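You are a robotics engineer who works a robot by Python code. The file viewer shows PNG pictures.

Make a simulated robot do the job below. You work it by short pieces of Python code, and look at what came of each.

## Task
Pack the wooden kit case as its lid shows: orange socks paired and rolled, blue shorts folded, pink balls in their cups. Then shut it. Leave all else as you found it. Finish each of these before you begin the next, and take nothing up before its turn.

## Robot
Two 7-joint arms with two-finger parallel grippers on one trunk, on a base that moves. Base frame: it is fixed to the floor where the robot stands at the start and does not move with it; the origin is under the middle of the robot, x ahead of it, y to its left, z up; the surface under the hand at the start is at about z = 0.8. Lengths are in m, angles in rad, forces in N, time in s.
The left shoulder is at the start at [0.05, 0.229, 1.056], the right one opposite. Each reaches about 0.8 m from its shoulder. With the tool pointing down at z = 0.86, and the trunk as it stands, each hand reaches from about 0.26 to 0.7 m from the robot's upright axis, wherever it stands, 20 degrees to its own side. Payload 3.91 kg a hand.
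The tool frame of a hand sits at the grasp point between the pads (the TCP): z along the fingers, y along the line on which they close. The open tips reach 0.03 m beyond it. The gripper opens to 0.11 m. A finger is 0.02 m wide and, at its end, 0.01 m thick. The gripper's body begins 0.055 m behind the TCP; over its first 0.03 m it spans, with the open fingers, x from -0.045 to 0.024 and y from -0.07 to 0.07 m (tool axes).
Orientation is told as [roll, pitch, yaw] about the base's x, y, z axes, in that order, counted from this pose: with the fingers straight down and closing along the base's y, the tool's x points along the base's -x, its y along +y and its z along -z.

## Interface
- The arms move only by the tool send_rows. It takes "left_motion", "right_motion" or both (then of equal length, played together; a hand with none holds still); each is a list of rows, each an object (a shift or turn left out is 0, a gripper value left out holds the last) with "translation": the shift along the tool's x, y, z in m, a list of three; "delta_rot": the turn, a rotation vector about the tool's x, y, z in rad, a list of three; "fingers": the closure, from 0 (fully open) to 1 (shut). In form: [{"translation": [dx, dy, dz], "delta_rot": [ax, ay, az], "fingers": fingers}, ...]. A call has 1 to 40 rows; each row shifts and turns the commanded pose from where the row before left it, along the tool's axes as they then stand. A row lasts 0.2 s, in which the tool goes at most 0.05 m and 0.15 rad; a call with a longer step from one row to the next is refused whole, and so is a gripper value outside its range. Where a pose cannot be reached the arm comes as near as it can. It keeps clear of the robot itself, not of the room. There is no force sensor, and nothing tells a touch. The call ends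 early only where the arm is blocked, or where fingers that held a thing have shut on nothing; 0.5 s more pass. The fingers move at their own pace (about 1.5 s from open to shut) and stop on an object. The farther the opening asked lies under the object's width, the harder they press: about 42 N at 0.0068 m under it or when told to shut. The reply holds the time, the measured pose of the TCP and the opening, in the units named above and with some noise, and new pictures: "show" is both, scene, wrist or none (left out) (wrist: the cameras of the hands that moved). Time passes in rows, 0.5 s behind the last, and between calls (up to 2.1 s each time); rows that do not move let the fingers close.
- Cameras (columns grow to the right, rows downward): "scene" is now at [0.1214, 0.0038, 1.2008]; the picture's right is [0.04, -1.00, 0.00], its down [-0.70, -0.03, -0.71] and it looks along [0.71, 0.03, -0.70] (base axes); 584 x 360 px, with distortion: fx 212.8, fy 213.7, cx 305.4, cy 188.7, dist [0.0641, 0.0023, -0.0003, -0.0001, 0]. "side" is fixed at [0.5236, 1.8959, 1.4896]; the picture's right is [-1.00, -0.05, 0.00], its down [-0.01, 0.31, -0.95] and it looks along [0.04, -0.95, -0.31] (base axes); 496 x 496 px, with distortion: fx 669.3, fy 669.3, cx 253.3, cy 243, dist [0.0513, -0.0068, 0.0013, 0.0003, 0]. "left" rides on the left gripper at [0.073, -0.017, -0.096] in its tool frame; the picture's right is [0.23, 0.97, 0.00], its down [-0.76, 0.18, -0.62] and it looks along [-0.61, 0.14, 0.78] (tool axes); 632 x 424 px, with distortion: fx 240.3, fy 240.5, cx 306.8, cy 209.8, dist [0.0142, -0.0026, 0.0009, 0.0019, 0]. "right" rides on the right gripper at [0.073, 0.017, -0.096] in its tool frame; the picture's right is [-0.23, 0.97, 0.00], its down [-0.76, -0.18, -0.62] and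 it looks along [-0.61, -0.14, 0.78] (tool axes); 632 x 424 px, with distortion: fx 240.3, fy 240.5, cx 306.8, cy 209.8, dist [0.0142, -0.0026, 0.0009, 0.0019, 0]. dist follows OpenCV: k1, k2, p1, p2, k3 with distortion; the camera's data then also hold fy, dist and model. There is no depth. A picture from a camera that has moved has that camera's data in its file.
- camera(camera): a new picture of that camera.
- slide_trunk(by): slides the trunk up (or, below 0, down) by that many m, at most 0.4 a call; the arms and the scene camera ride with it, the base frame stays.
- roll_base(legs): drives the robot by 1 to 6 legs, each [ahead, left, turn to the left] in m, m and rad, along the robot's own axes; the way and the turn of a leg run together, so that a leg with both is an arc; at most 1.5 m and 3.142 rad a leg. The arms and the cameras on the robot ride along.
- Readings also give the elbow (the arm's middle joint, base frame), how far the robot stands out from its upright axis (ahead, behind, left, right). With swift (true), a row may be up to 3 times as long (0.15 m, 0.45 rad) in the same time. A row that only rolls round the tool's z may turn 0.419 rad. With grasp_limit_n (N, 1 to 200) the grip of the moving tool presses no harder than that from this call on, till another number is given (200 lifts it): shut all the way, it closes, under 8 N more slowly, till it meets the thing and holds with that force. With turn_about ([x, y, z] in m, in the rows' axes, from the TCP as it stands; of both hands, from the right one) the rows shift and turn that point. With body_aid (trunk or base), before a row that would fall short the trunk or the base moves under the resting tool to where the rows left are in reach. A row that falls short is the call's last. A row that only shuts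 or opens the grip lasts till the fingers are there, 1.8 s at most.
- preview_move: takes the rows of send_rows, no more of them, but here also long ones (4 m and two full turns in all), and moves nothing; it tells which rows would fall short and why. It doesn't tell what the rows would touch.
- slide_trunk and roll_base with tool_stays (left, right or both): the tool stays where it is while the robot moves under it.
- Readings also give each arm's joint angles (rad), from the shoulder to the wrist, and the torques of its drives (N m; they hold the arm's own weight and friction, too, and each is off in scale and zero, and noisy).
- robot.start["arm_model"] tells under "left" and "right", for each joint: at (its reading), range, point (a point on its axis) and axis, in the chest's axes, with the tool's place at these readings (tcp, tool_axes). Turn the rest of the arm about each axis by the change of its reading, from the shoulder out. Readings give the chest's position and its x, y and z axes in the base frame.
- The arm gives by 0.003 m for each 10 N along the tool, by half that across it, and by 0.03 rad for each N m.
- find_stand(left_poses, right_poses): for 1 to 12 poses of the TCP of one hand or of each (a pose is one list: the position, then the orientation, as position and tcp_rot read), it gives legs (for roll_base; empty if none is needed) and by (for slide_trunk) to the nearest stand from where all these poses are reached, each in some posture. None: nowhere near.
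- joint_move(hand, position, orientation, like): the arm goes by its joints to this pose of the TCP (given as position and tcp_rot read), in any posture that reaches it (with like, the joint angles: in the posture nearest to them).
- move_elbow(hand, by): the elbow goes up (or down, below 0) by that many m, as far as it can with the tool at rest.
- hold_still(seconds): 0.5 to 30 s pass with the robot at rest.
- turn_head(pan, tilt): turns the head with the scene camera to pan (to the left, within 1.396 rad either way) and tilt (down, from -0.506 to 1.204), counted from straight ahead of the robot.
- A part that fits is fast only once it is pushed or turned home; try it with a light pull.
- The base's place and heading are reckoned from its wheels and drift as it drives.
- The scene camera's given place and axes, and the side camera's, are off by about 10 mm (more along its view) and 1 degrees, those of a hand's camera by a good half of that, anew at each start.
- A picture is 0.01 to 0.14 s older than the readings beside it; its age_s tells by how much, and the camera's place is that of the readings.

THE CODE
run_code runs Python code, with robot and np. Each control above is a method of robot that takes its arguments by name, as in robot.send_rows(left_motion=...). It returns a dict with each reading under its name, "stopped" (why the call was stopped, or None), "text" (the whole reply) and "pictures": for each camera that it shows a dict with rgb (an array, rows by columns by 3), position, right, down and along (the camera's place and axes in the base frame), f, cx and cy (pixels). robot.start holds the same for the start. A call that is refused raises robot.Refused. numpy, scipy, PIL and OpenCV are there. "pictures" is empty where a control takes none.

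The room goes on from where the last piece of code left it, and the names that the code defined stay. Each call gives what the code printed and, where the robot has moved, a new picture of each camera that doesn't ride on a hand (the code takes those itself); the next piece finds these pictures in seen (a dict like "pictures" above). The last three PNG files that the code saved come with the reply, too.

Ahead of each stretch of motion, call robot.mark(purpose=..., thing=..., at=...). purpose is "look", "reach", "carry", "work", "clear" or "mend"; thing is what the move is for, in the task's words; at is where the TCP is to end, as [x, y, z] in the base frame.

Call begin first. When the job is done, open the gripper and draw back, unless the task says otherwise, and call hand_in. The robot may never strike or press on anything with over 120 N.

Request:
begin()

```text
The code runs in /workdir/runs/start0.
t: 0.0
left_position: [0.4508, 0.2279, 1.0087]
left_tcp_rot: [-0.007, 0.003, 0.0]
left_grip_width: 0.1099
left_joint angles: [1.595, 0.801, -1.141, 1.731, 1.674, -2.004, 0.958]
left_joint torques: [12.99, 0.34, 5.46, -0.69, 0.12, 0.01, 0.03]
left_elbow: [0.2779, 0.4391, 1.0699]
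right_position: [0.4108, -0.0763, 1.0507]
right_tcp_rot: [-0.005, -0.007, 0.0]
right_grip_width: 0.1099
right_joint angles: [1.726, 0.408, -1.162, 1.7, -1.358, 2.016, -1.775]
right_joint torques: [7.71, 0.91, 3.85, -1.31, -0.05, 0.18, -0.01]
right_elbow: [0.3369, -0.3351, 1.1089]
trunk travel left (down, up): [-0.276, 0.227]
robot x, y, heading: [0.0007, -0.0002, -0.005]
stands out: [0.5, 0.3, 0.51, 0.41]
chest position: [-0.0001, -0.0, 1.0556]
chest axes: [[1.0, 0.0, 0.0], [0.0, 1.0, 0.0], [0.0, 0.0, 1.0]]
head pan, tilt: [0.042, 0.78]
at 0 s; pictures: scene, side
```

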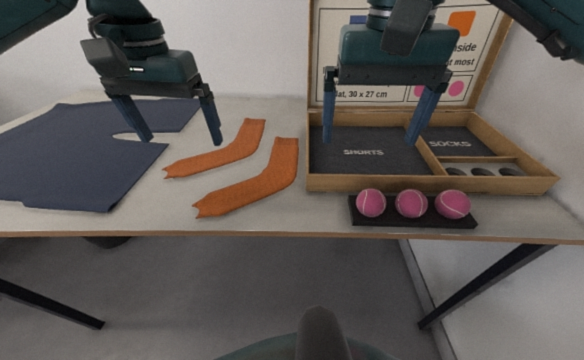

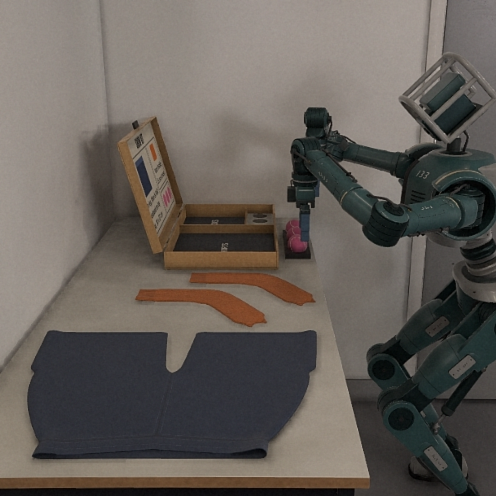

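```python
from PIL import Image
import cv2, json
print(robot.start.keys())
print(robot.start['arm_model'])
P={}
for c in ['scene','side','left','right']:
    r=robot.camera(camera=c)
    p=r['pictures'][c]; P[c]=p
    print(c,{k:v for k,v in p.items() if k!='rgb'})
def sv(name,img,s=1,box=None):
    im=Image.fromarray(np.asarray(img).astype(np.uint8))
    if box: im=im.crop(box)
    im=im.resize((int(im.width*s),int(im.height*s)),Image.LANCZOS); im.save(name)
sv('scene.png',P['scene']['rgb'],3)
sv('left.png',P['left']['rgb'],2)
sv('right.png',P['right']['rgb'],2)
```

```text
dict_keys(['stopped', 'text', 't', 'left_position', 'left_tcp_rot', 'left_grip_width', 'left_joint angles', 'left_joint torques', 'left_elbow', 'right_position', 'right_tcp_rot', 'right_grip_width', 'right_joint angles', 'right_joint torques', 'right_elbow', 'trunk travel left (down, up)', 'robot x, y, heading', 'stands out', 'chest position', 'chest axes', 'head pan, tilt', 'pictures', 'arm_model'])
{'left': {'at': [1.59593, 0.80128, -1.14197, 1.73154, 1.67377, -2.00381, 0.95871], 'range': [[-1.15192, 2.96706], [-0.40143, 2.56563], [-2.56563, 2.56563], [0.03491, 2.51327], [-2.86234, 2.86234], [-2.00713, 2.00713], [-3.00197, 3.00197]], 'point': [[0.05, 0.1646, 0.0], [0.05, 0.229, 0.0], [0.1147, 0.2958, 0.0016], [0.2785, 0.439, 0.014], [0.3445, 0.3802, 0.0565], [0.4511, 0.2293, 0.1429], [0.451, 0.2289, 0.0879]], 'axis': [[0.0, -1.0, 0.0], [-0.0251, 0.0, 0.9997], [-0.6956, -0.7183, -0.0174], [0.3214, -0.2893, -0.9017], [-0.5229, 0.7396, -0.4237], [-0.8183, -0.5747, 0.0068], [0.003, 0.0076, 1.0]], 'slides': [False, False, False, False, False, False, False], 'tcp': [0.4506, 0.2278, -0.0471], 'tool_axes': [[-1.0, -0.0002, 0.003], [-0.0003, 1.0, -0.0076], [-0.003, -0.0076, -1.0]]}, 'right': {'at': [1.72683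, 0.40893, -1.16326, 1.69978, -1.35699, 2.01586, -1.77483], 'range': [[-1.15192, 2.96706], [-0.40143, 2.56563], [-2.56563, 2.56563], [0.03491, 2.51327], [-2.86234, 2.86234], [-2.00713, 2.00713], [-3.00197, 3.00197]], 'point': [[0.05, -0.1646, 0.0], [0.05, -0.229, 0.0], [0.1343, -0.266, 0.0133], [0.337, -0.3354, 0.0532], [0.373, -0.256, 0.0981], [0.4097, -0.0751, 0.185], [0.41, -0.0755, 0.13]], 'axis': [[0.0, -1.0, 0.0], [0.1554, 0.0, -0.9879], [0.9064, -0.3976, 0.1426], [-0.2983, -0.3637, 0.8824], [0.1798, 0.8866, 0.4262], [-0.9793, 0.2022, -0.0073], [0.0062, -0.006, -1.0]], 'slides': [False, False, False, False, False, False, False], 'tcp': [0.4109, -0.0763, -0.005], 'tool_axes': [[-1.0, -0.0004, -0.0062], [-0.0004, 1.0, -0.006], [0.0062, -0.006, -1.0]]}}
scene {'position': array([0.1214, 0.0038, 1.2008]), 'right': array([ 0.0411, -0.9992,  0.    ]), 'down': array([-0.7032, -0.0289, -0.7104]), 'along': array([ 0.7098,  0.0292, -0.7038]), 'f': 212.8, 'cx': 305.4, 'cy': 188.7, 'fy': 213.7, 'dist': array([ 0.0641,  0.0023, -0.0003, -0.0001,  0.    ]), 'model': 'radial', 'age_s': 0.04}
side {'position': array([0.5236, 1.8959, 1.4896]), 'right': array([-0.999 , -0.0452,  0.    ]), 'down': array([-0.014 ,  0.3091, -0.9509]), 'along': array([ 0.0429, -0.95  , -0.3094]), 'f': 669.3, 'cx': 253.3, 'cy': 243.0, 'fy': 669.3, 'dist': array([ 0.0513, -0.0068,  0.0013,  0.0003,  0.    ]), 'model': 'radial', 'age_s': 0.023}
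left {'position': array([0.3783, 0.2116, 1.104 ]), 'right': array([-0.2257,  0.9742, -0.007 ]), 'down': array([0.7636, 0.1814, 0.6197]), 'along': array([ 0.605 ,  0.1345, -0.7848]), 'f': 240.3, 'cx': 306.8, 'cy': 209.8, 'fy': 240.5, 'dist': array([ 0.0142, -0.0026,  0.0009,  0.0019,  0.    ]), 'model': 'radial', 'age_s': 0.03}
right {'position': array([ 0.3378, -0.0595,  1.146 ]), 'right': array([ 0.2285,  0.9735, -0.0048]), 'down': array([ 0.7572, -0.1747,  0.6294]), 'along': array([ 0.6119, -0.1475, -0.7771]), 'f': 240.3, 'cx': 306.8, 'cy': 209.8, 'fy': 240.5, 'dist': array([ 0.0142, -0.0026,  0.0009,  0.0019,  0.    ]), 'model': 'radial', 'age_s': 0.02}
at 0 s; pictures: scene.png, left.png, right.png
```

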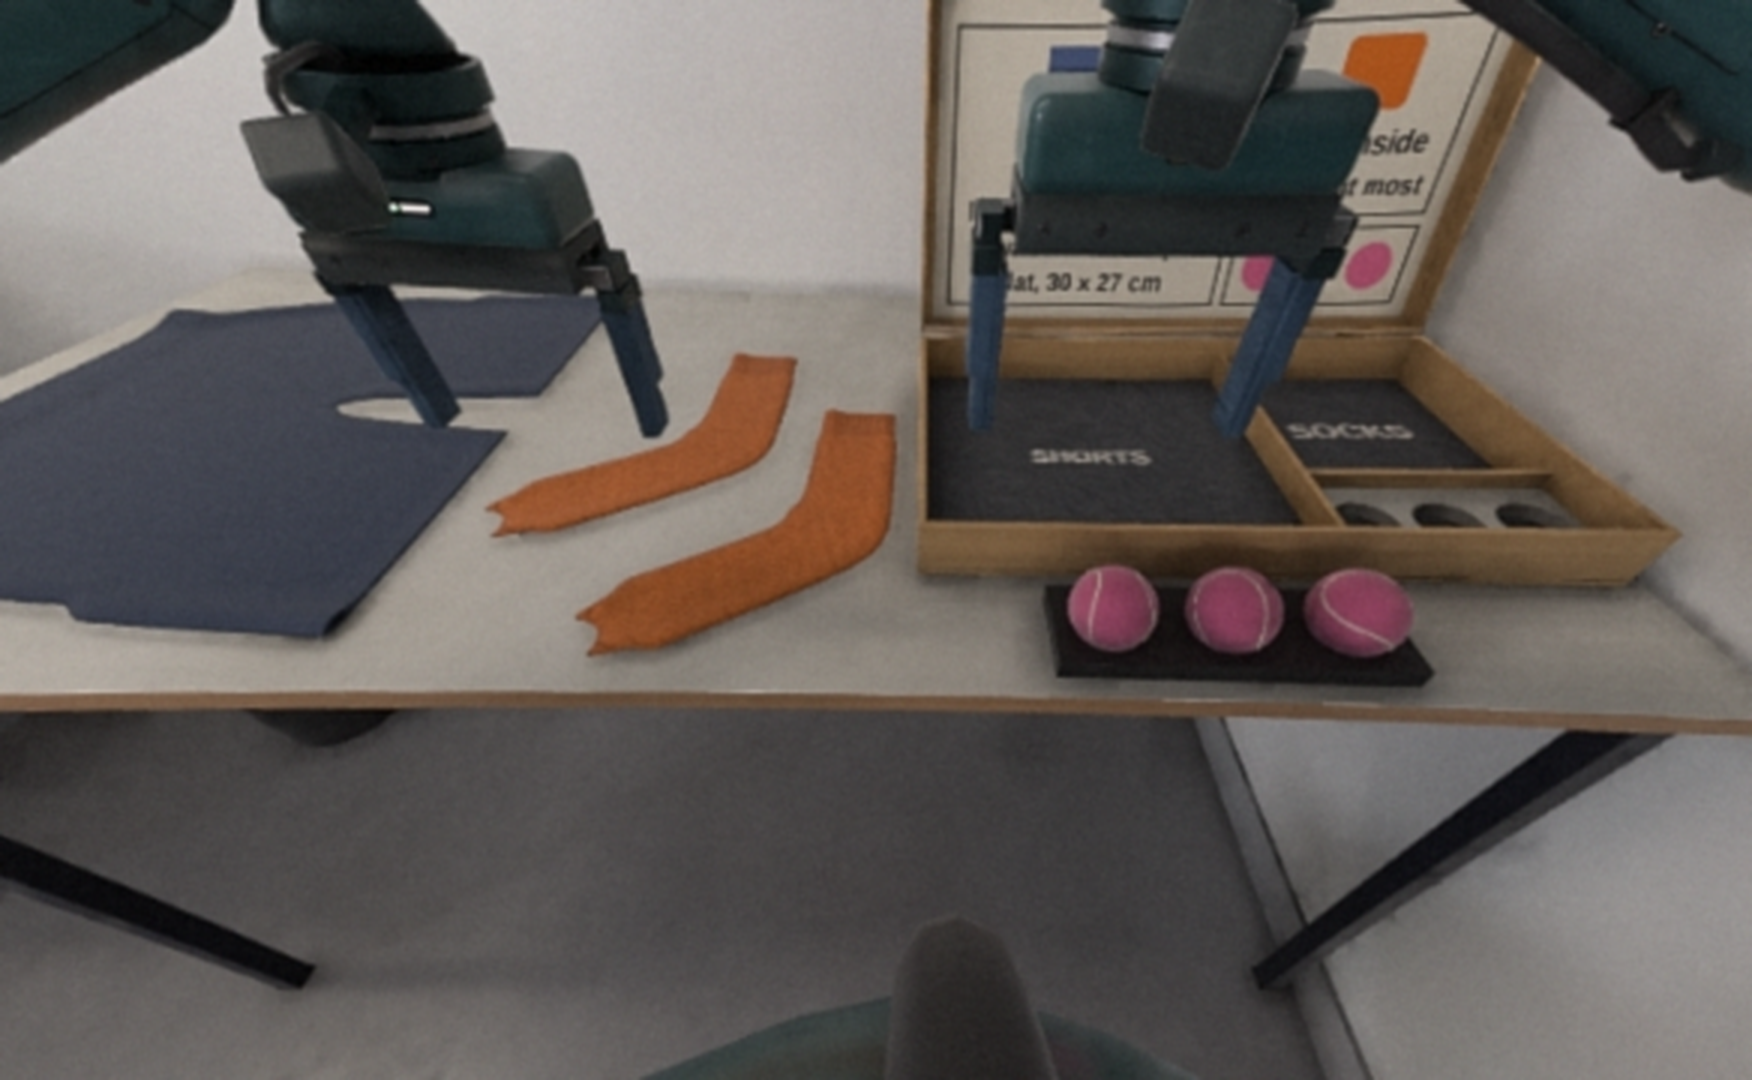

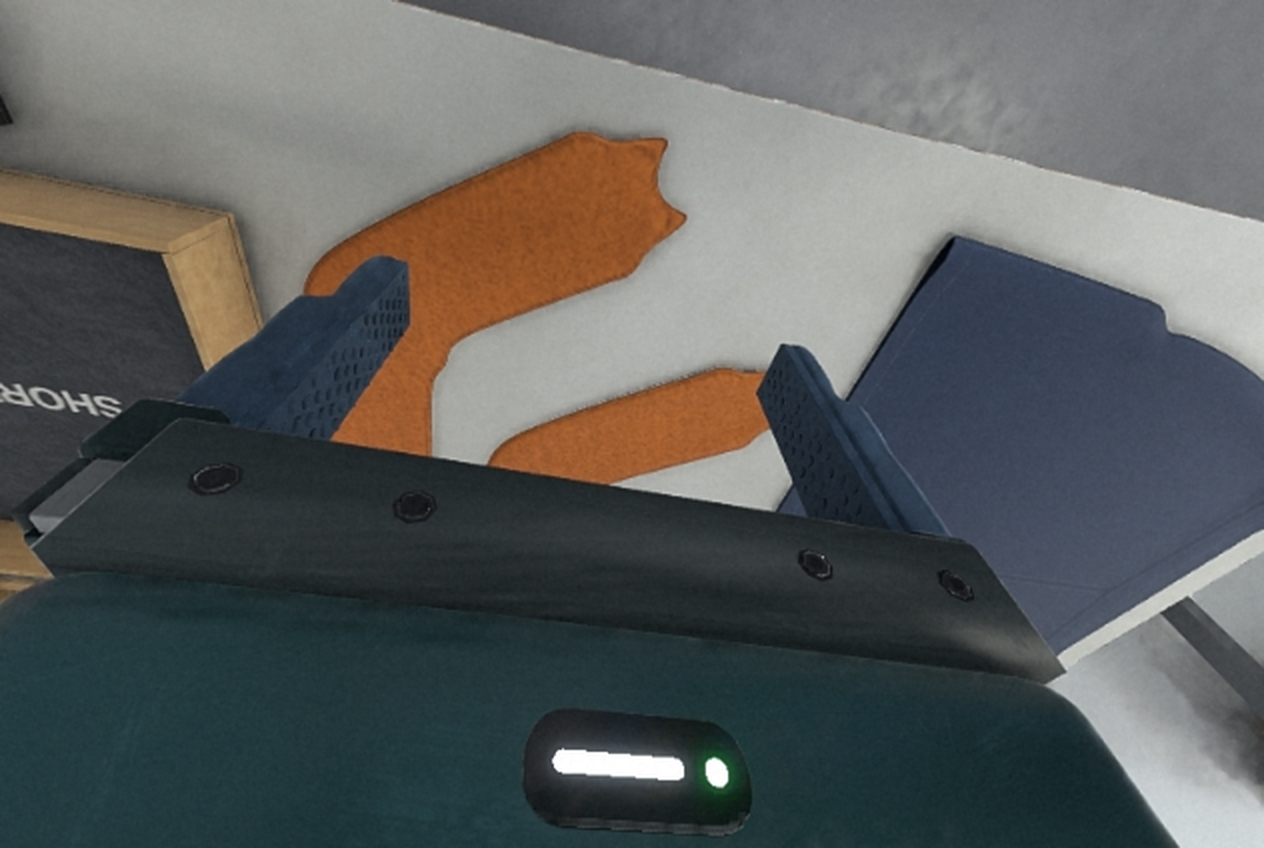

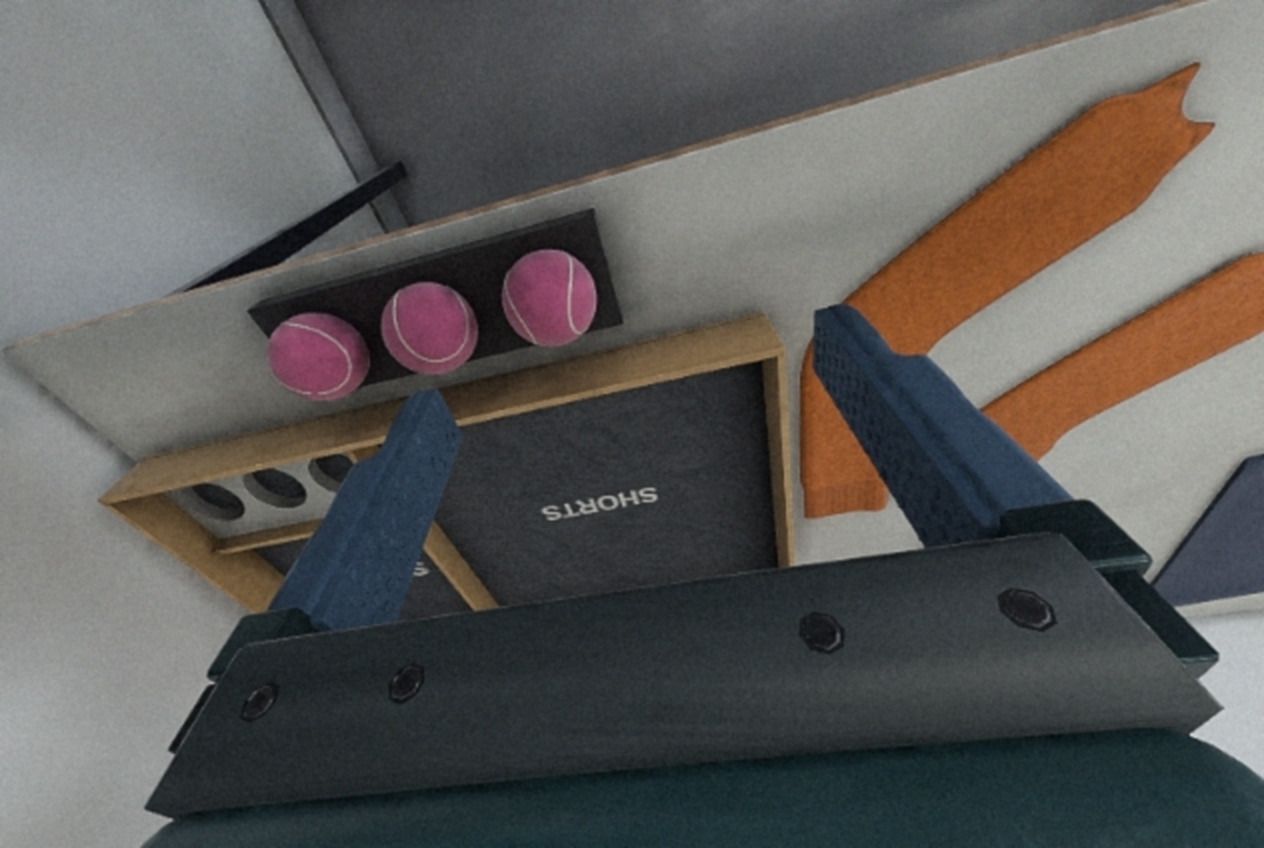

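```python
def avg(c,n=8):
    ims=[];
    for i in range(n):
        p=robot.camera(camera=c)['pictures'][c]; ims.append(p['rgb'].astype(float))
    q=dict(p); q['rgb']=np.mean(ims,0).astype(np.uint8); return q
P['side']=avg('side',6)
sv('side.png',P['side']['rgb'],3)
sv('side2.png',P['side']['rgb'],6,(100,100,340,345))
sv('scene2.png',P['scene']['rgb'],6,(295,0,565,230))
```

```text
at 0 s; pictures: side.png, side2.png, scene2.png
```

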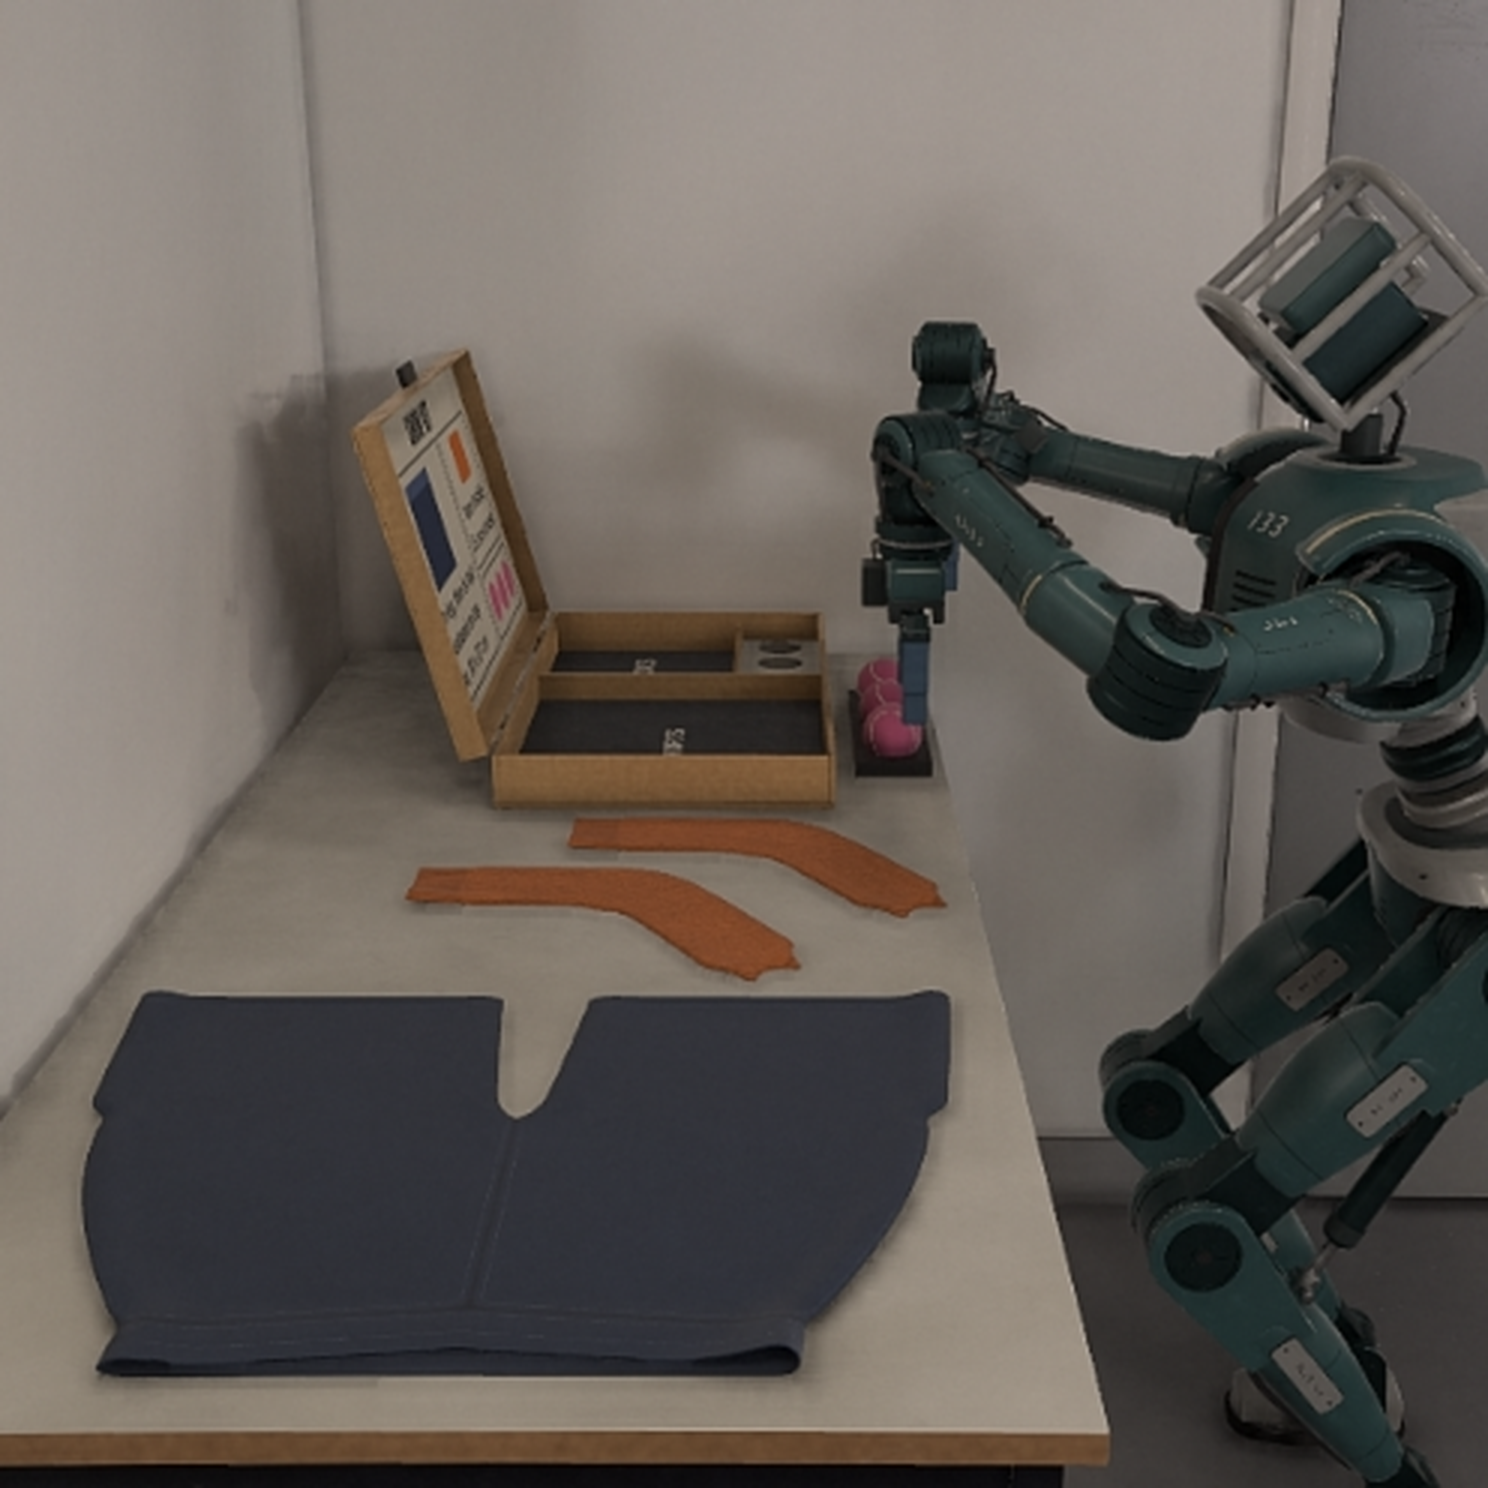

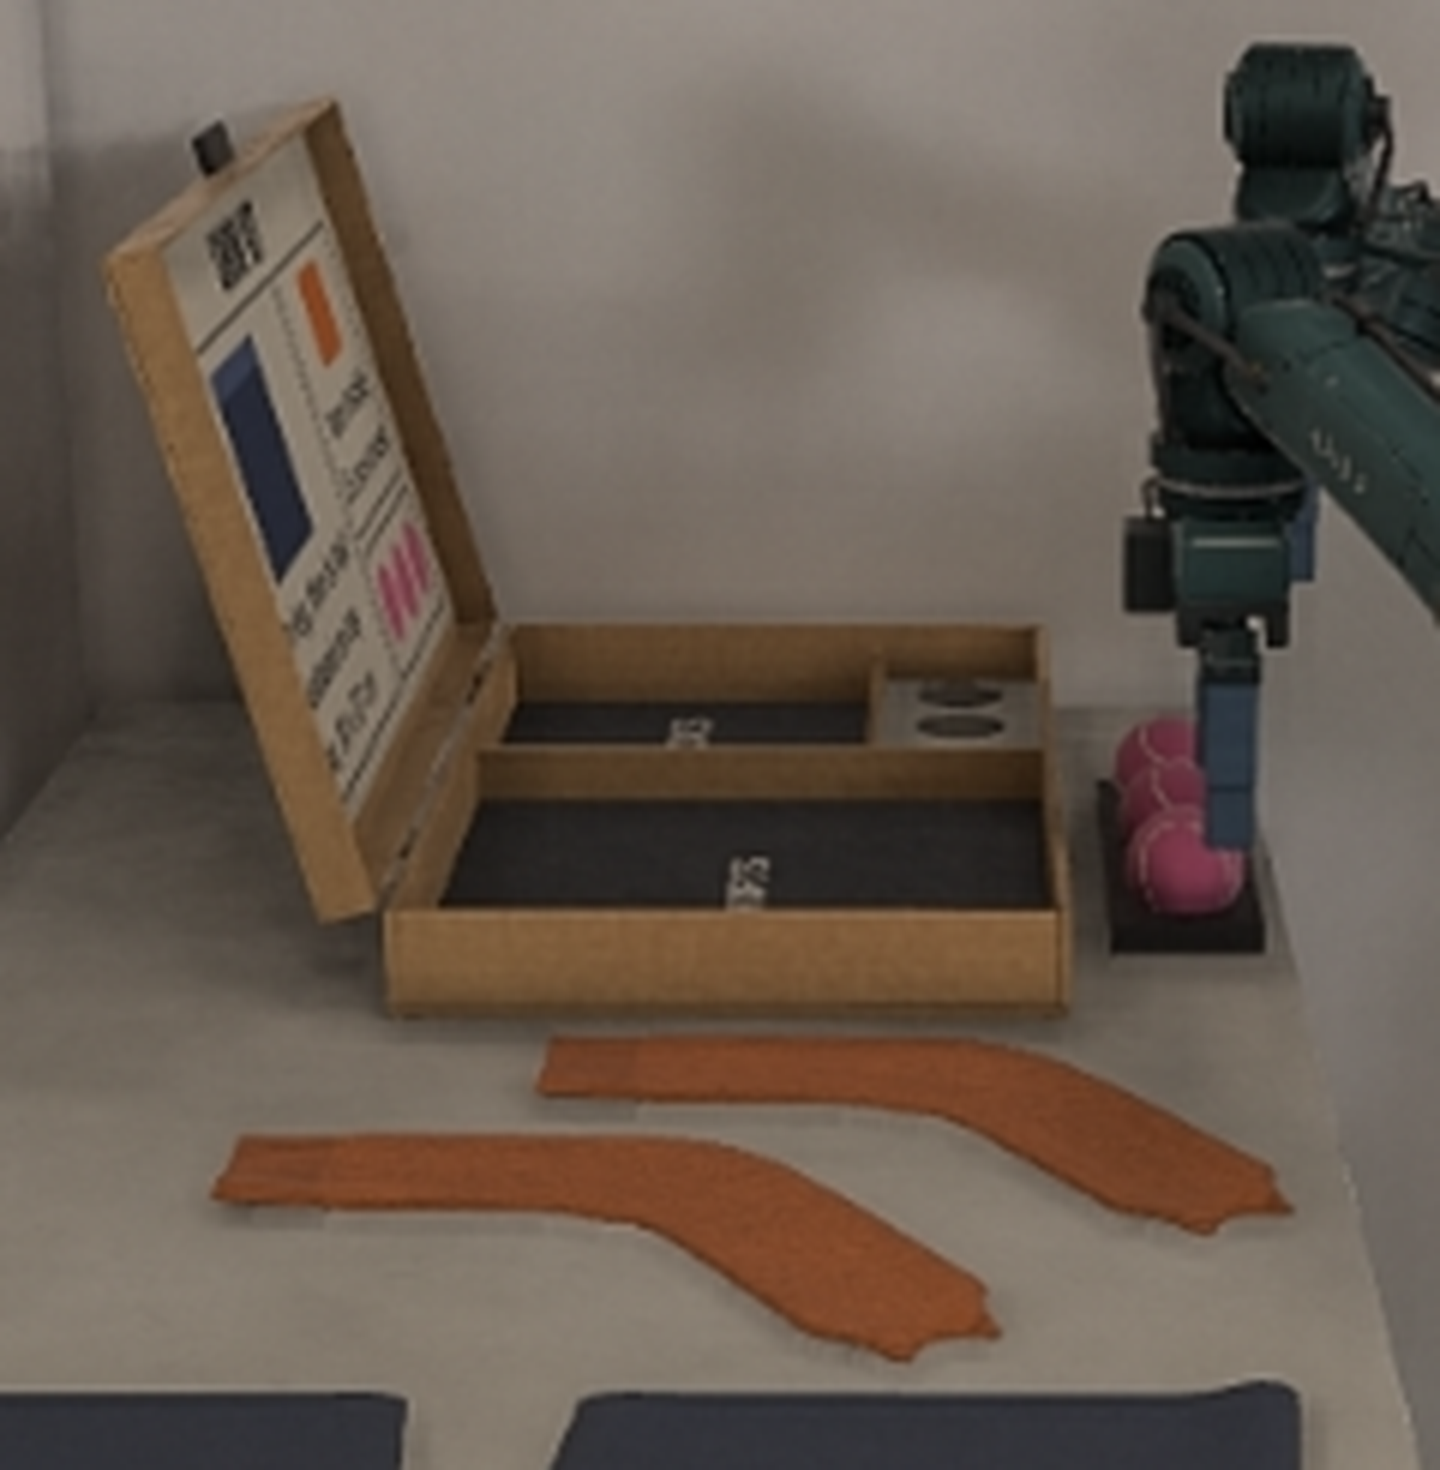

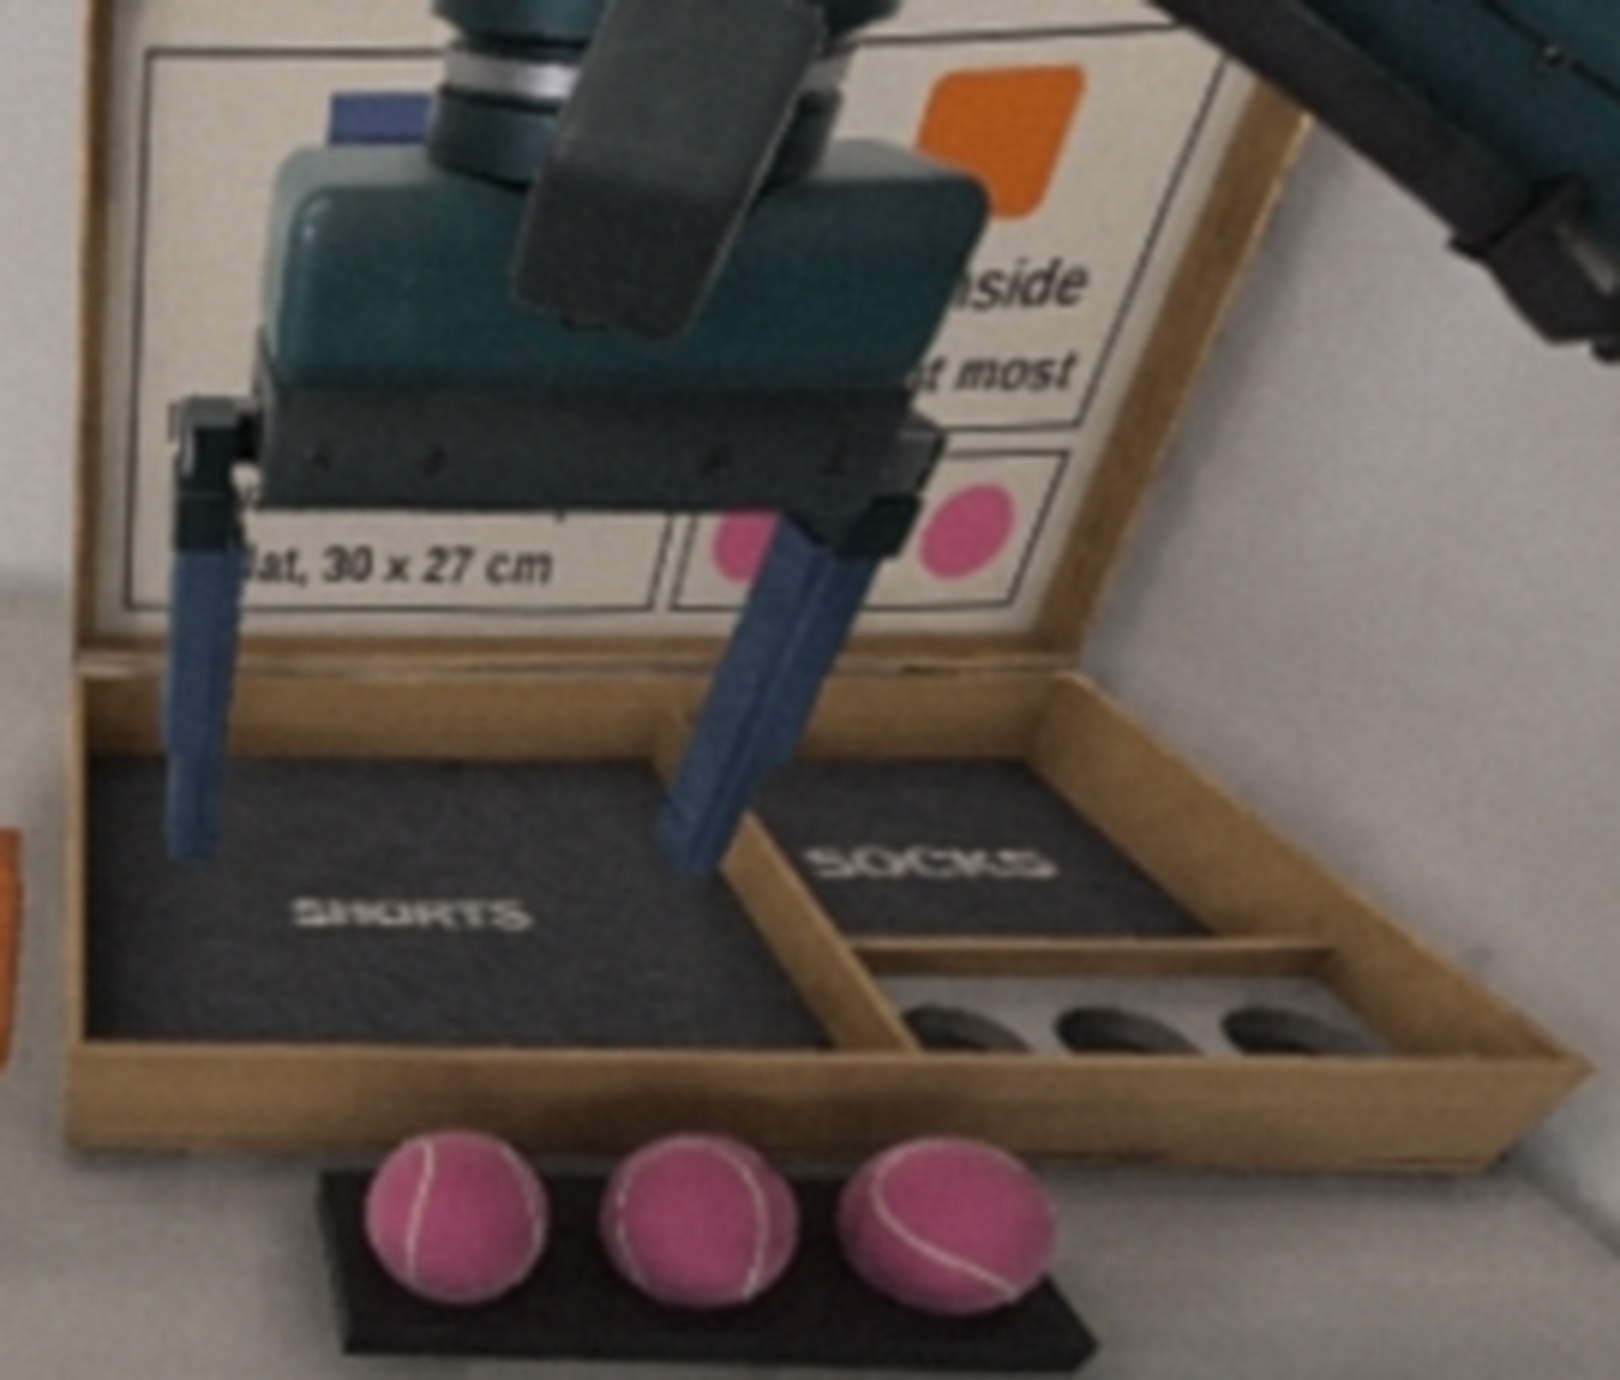

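```python
from scipy.spatial.transform import Rotation as Rot
def Kof(p): return np.array([[p['f'],0,p['cx']],[0,p.get('fy',p['f']),p['cy']],[0,0,1.]])
def Rof(p): return np.array([p['right'],p['down'],p['along']]).T
def ray(p,uv):
    n=cv2.undistortPoints(np.array(uv,float).reshape(-1,1,2),Kof(p),np.array(p['dist'],float)).reshape(-1,2)
    d=np.c_[n,np.ones(len(n))]@Rof(p).T
    return d/np.linalg.norm(d,axis=1,keepdims=True)
def onz(p,uv,z):
    d=ray(p,uv); o=np.array(p['position']); t=(z-o[2])/d[:,2]
    r=o+d*t[:,None]
    return r[0] if np.ndim(uv)==1 else r
def proj(p,X):
    X=np.array(X,float); one=X.ndim==1
    Xc=(X.reshape(-1,3)-p['position'])@Rof(p)
    uv,_=cv2.projectPoints(Xc,np.zeros(3),np.zeros(3),Kof(p),np.array(p['dist'],float))
    uv=uv.reshape(-1,2); return uv[0] if one else uv
def tri(obs):
    A=np.zeros((3,3));b=np.zeros(3)
    for p,uv in obs:
        d=ray(p,uv)[0]; M=np.eye(3)-np.outer(d,d); A+=M; b+=M@p['position']
    X=np.linalg.solve(A,b)
    return X,[np.round(proj(p,X)-uv,1) for p,uv in obs]
np.set_printoptions(precision=4,suppress=True,linewidth=160)
S,D,L,R=P['scene'],P['side'],P['left'],P['right']
a=lambda x,y,s:np.array([x,y])/s-0.5+0.5/s
print('sockA toe1',tri([(S,a(590,655,3)),(D,a(946,905,3)),(L,a(667,140,2)),(R,a(1198,64,2))]))
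print('sockA toe2',tri([(S,a(577,616,3)),(D,a(908,917,3)),(L,a(687,217,2)),(R,a(1214,124,2))]))
print('sockA cuffR',tri([(S,a(894,415,3)),(D,a(574,819,3)),(R,a(805,517,2))]))
print('sockA cuffL',tri([(S,a(829,411,3)),(D,a(569,848,3)),(R,a(884,509,2))]))
print('sockB cuffR',tri([(S,a(797,359,3)),(D,a(419,868,3))]))
print('sockB cuffL',tri([(S,a(735,354,3)),(D,a(406,898,3))]))
print('sockB toe1',tri([(S,a(493,535,3)),(D,a(801,967,3))]))
print('sockB toe2',tri([(S,a(486,508,3)),(D,a(755,980,3))]))
print('shorts near hem',tri([(S,a(325,637,3)),(D,a(948,995,3)),(L,a(953,237,2))]))
print('case FL top',tri([(S,a(919,521,3)),(D,a(835,756,3)),(R,a(786,356,2))]))
print('case FL bot',tri([(S,a(919,573,3)),(D,a(835,806,3)),(R,a(768,314,2)),(L,a(233,212,2))]))
print('case FR top',tri([(S,a(1680,533,3)),(D,a(823,613,3)),(R,a(99,500,2))]))
print('case BL top',tri([(S,a(921,334,3)),(D,a(493,756,3))]))
print('case BR top',tri([(S,a(1424,336,3)),(D,a(553,613,3))]))
print('ball1',tri([(S,a(1113,608,3)),(D,a(892,730,3)),(R,a(549,298,2))]))
print('ball2',tri([(S,a(1234,610,3)),(R,a(430,328,2))]))
print('ball3',tri([(S,a(1359,612,3)),(R,a(318,356,2))]))
```

```text
sockA toe1 (array([0.4249, 0.258 , 0.7981]), [array([ 5.9, -1.3]), array([ 3.8, -0.4]), array([ 6. , 12.1]), array([ 2.1, -6.5])])
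sockA toe2 (array([0.4612, 0.2831, 0.7972]), [array([ 5.9, -0.1]), array([ 2.9, -0.6]), array([ 6.2, 10.2]), array([ 2.1, -5.8])])
sockA cuffR (array([0.7917, 0.0536, 0.7943]), [array([ 1.5, -1. ]), array([-0.2,  0.2]), array([ 2., -2.])])
sockA cuffL (array([0.788 , 0.1324, 0.7979]), [array([ 1. , -0.6]), array([-1. , -0.9]), array([ 1.4, -3.1])])
sockB cuffR (array([0.9139, 0.1953, 0.7966]), [array([ 0.1, -0.4]), array([0.3, 0.4])])
sockB cuffL (array([0.9091, 0.2754, 0.8019]), [array([-0., -0.]), array([ 0.1, -0. ])])
sockB toe1 (array([0.5552, 0.409 , 0.8014]), [array([ 0.6, -1.4]), array([1.3, 1.1])])
sockB toe2 (array([0.5918, 0.4343, 0.8013]), [array([ 0.4, -1.1]), array([1.1, 0.9])])
shorts near hem (array([0.4308, 0.4494, 0.8007]), [array([9.9, 0.1]), array([4.6, 0.3]), array([9.4, 7.3])])
case FL top (array([0.5359, 0.0175, 0.8506]), [array([ 0.7, -1.7]), array([-0.2,  0.4]), array([ 0.5, -3. ])])
case FL bot (array([0.5244, 0.013 , 0.7996]), [array([ 2.1, -1.5]), array([ 3.5, -0.6]), array([-2.6, -4.8]), array([10.6, 13.2])])
case FR top (array([ 0.5565, -0.5924,  0.8396]), [array([ 5.3, -2.4]), array([ 0.1, -0.5]), array([ 6.6, -4.3])])
case BL top (array([0.8728, 0.0301, 0.8513]), [array([-0. ,  0.1]), array([ 0. , -0.1])])
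case BR top (array([ 0.8991, -0.5652,  0.8393]), [array([ 0.3, -0.4]), array([0.2, 0.3])])
ball1 (array([ 0.4716, -0.1398,  0.8235]), [array([ 1.1, -2.7]), array([1.4, 1.5]), array([ 0.4, -0.2])])
ball2 (array([ 0.4817, -0.2417,  0.8058]), [array([ 1.2, -0.2]), array([ 1.6, -0.4])])
ball3 (array([ 0.4814, -0.3362,  0.8108]), [array([ 2.2, -0.7]), array([ 2.8, -1.3])])
at 0 s; pictures: none, as the robot has not moved
```

```python
def zoomgrid(name,p,pts,half=20,s=8,cols=5,marks=None):
    tiles=[]
    img=p['rgb']
    for i,uv in enumerate(pts):
        u,v=int(round(uv[0])),int(round(uv[1]))
        im=Image.fromarray(img).crop((u-half,v-half,u+half,v+half)).resize((2*half*s,2*half*s),Image.BICUBIC)
        t=np.array(im).copy()
        c=((np.array(uv)-[u-half,v-half]+0.5)*s).astype(int)
        cv2.drawMarker(t,tuple(int(x) for x in c),(0,255,0),cv2.MARKER_CROSS,12,1)
        cv2.putText(t,f'{i}: {uv[0]:.1f},{uv[1]:.1f}',(3,14),cv2.FONT_HERSHEY_SIMPLEX,0.45,(255,255,0),1)
        tiles.append(t)
    while len(tiles)%cols: tiles.append(np.zeros_like(tiles[0]))
    Image.fromarray(np.vstack([np.hstack(tiles[i:i+cols]) for i in range(0,len(tiles),cols)])).save(name)
R0=np.diag([-1.,1,-1])
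def rpy2R(rpy): return Rot.from_euler('xyz',rpy).as_matrix()@R0
def R2rpy(M): return Rot.from_matrix(M@R0.T).as_euler('xyz')
st=robot.start
for c in ['scene','left','right']: P[c]=avg(c,6)
S,D,L,R=P['scene'],P['side'],P['left'],P['right']
def tipcorners(h,r,w=None):
    M=rpy2R(r[h+'_tcp_rot']); p=np.array(r[h+'_position']); w=r[h+'_grip_width'] if w is None else w
    return np.array([p+M@[x,sy*(w/2+dy),0.03] for sy in(-1,1) for dy in (0,0.01) for x in(-.01,.01)])
def overlay(name,p,Xs,s=3,box=None,col=(0,255,0)):
    im=Image.fromarray(p['rgb']); box=box or (0,0,im.width,im.height)
    im=im.crop(box); t=np.array(im.resize((im.width*s,im.height*s),Image.BICUBIC)).copy()
    for uv in proj(p,np.array(Xs).reshape(-1,3)):
        c=(uv-box[:2]+0.5)*s
        if abs(c).max()<1e4: cv2.circle(t,(int(c[0]),int(c[1])),2,col,-1)
    Image.fromarray(t).save(name)
T=np.vstack([tipcorners('left',st),tipcorners('right',st)])
overlay('o1.png',S,T,5,(100,80,450,170))
overlay('o2.png',L,T[:8],4,(80,100,500,290))
overlay('o3.png',R,T[8:],4,(110,130,530,320))
print(proj(D,T))
```

```text
[[305.8662 225.7208]
 [313.3659 225.7956]
 [305.7575 224.6385]
 [313.2176 224.7122]
 [307.1423 238.4166]
 [315.1063 238.5039]
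 [307.2664 239.6501]
 [315.2755 239.7387]
 [316.2181 184.789 ]
 [322.7283 184.8957]
 [316.077  184.0423]
 [322.5573 184.1481]
 [317.86   193.4697]
 [324.7169 193.5864]
 [318.0181 194.3055]
 [324.9084 194.4232]]
at 0 s; pictures: o1.png, o2.png, o3.png
```

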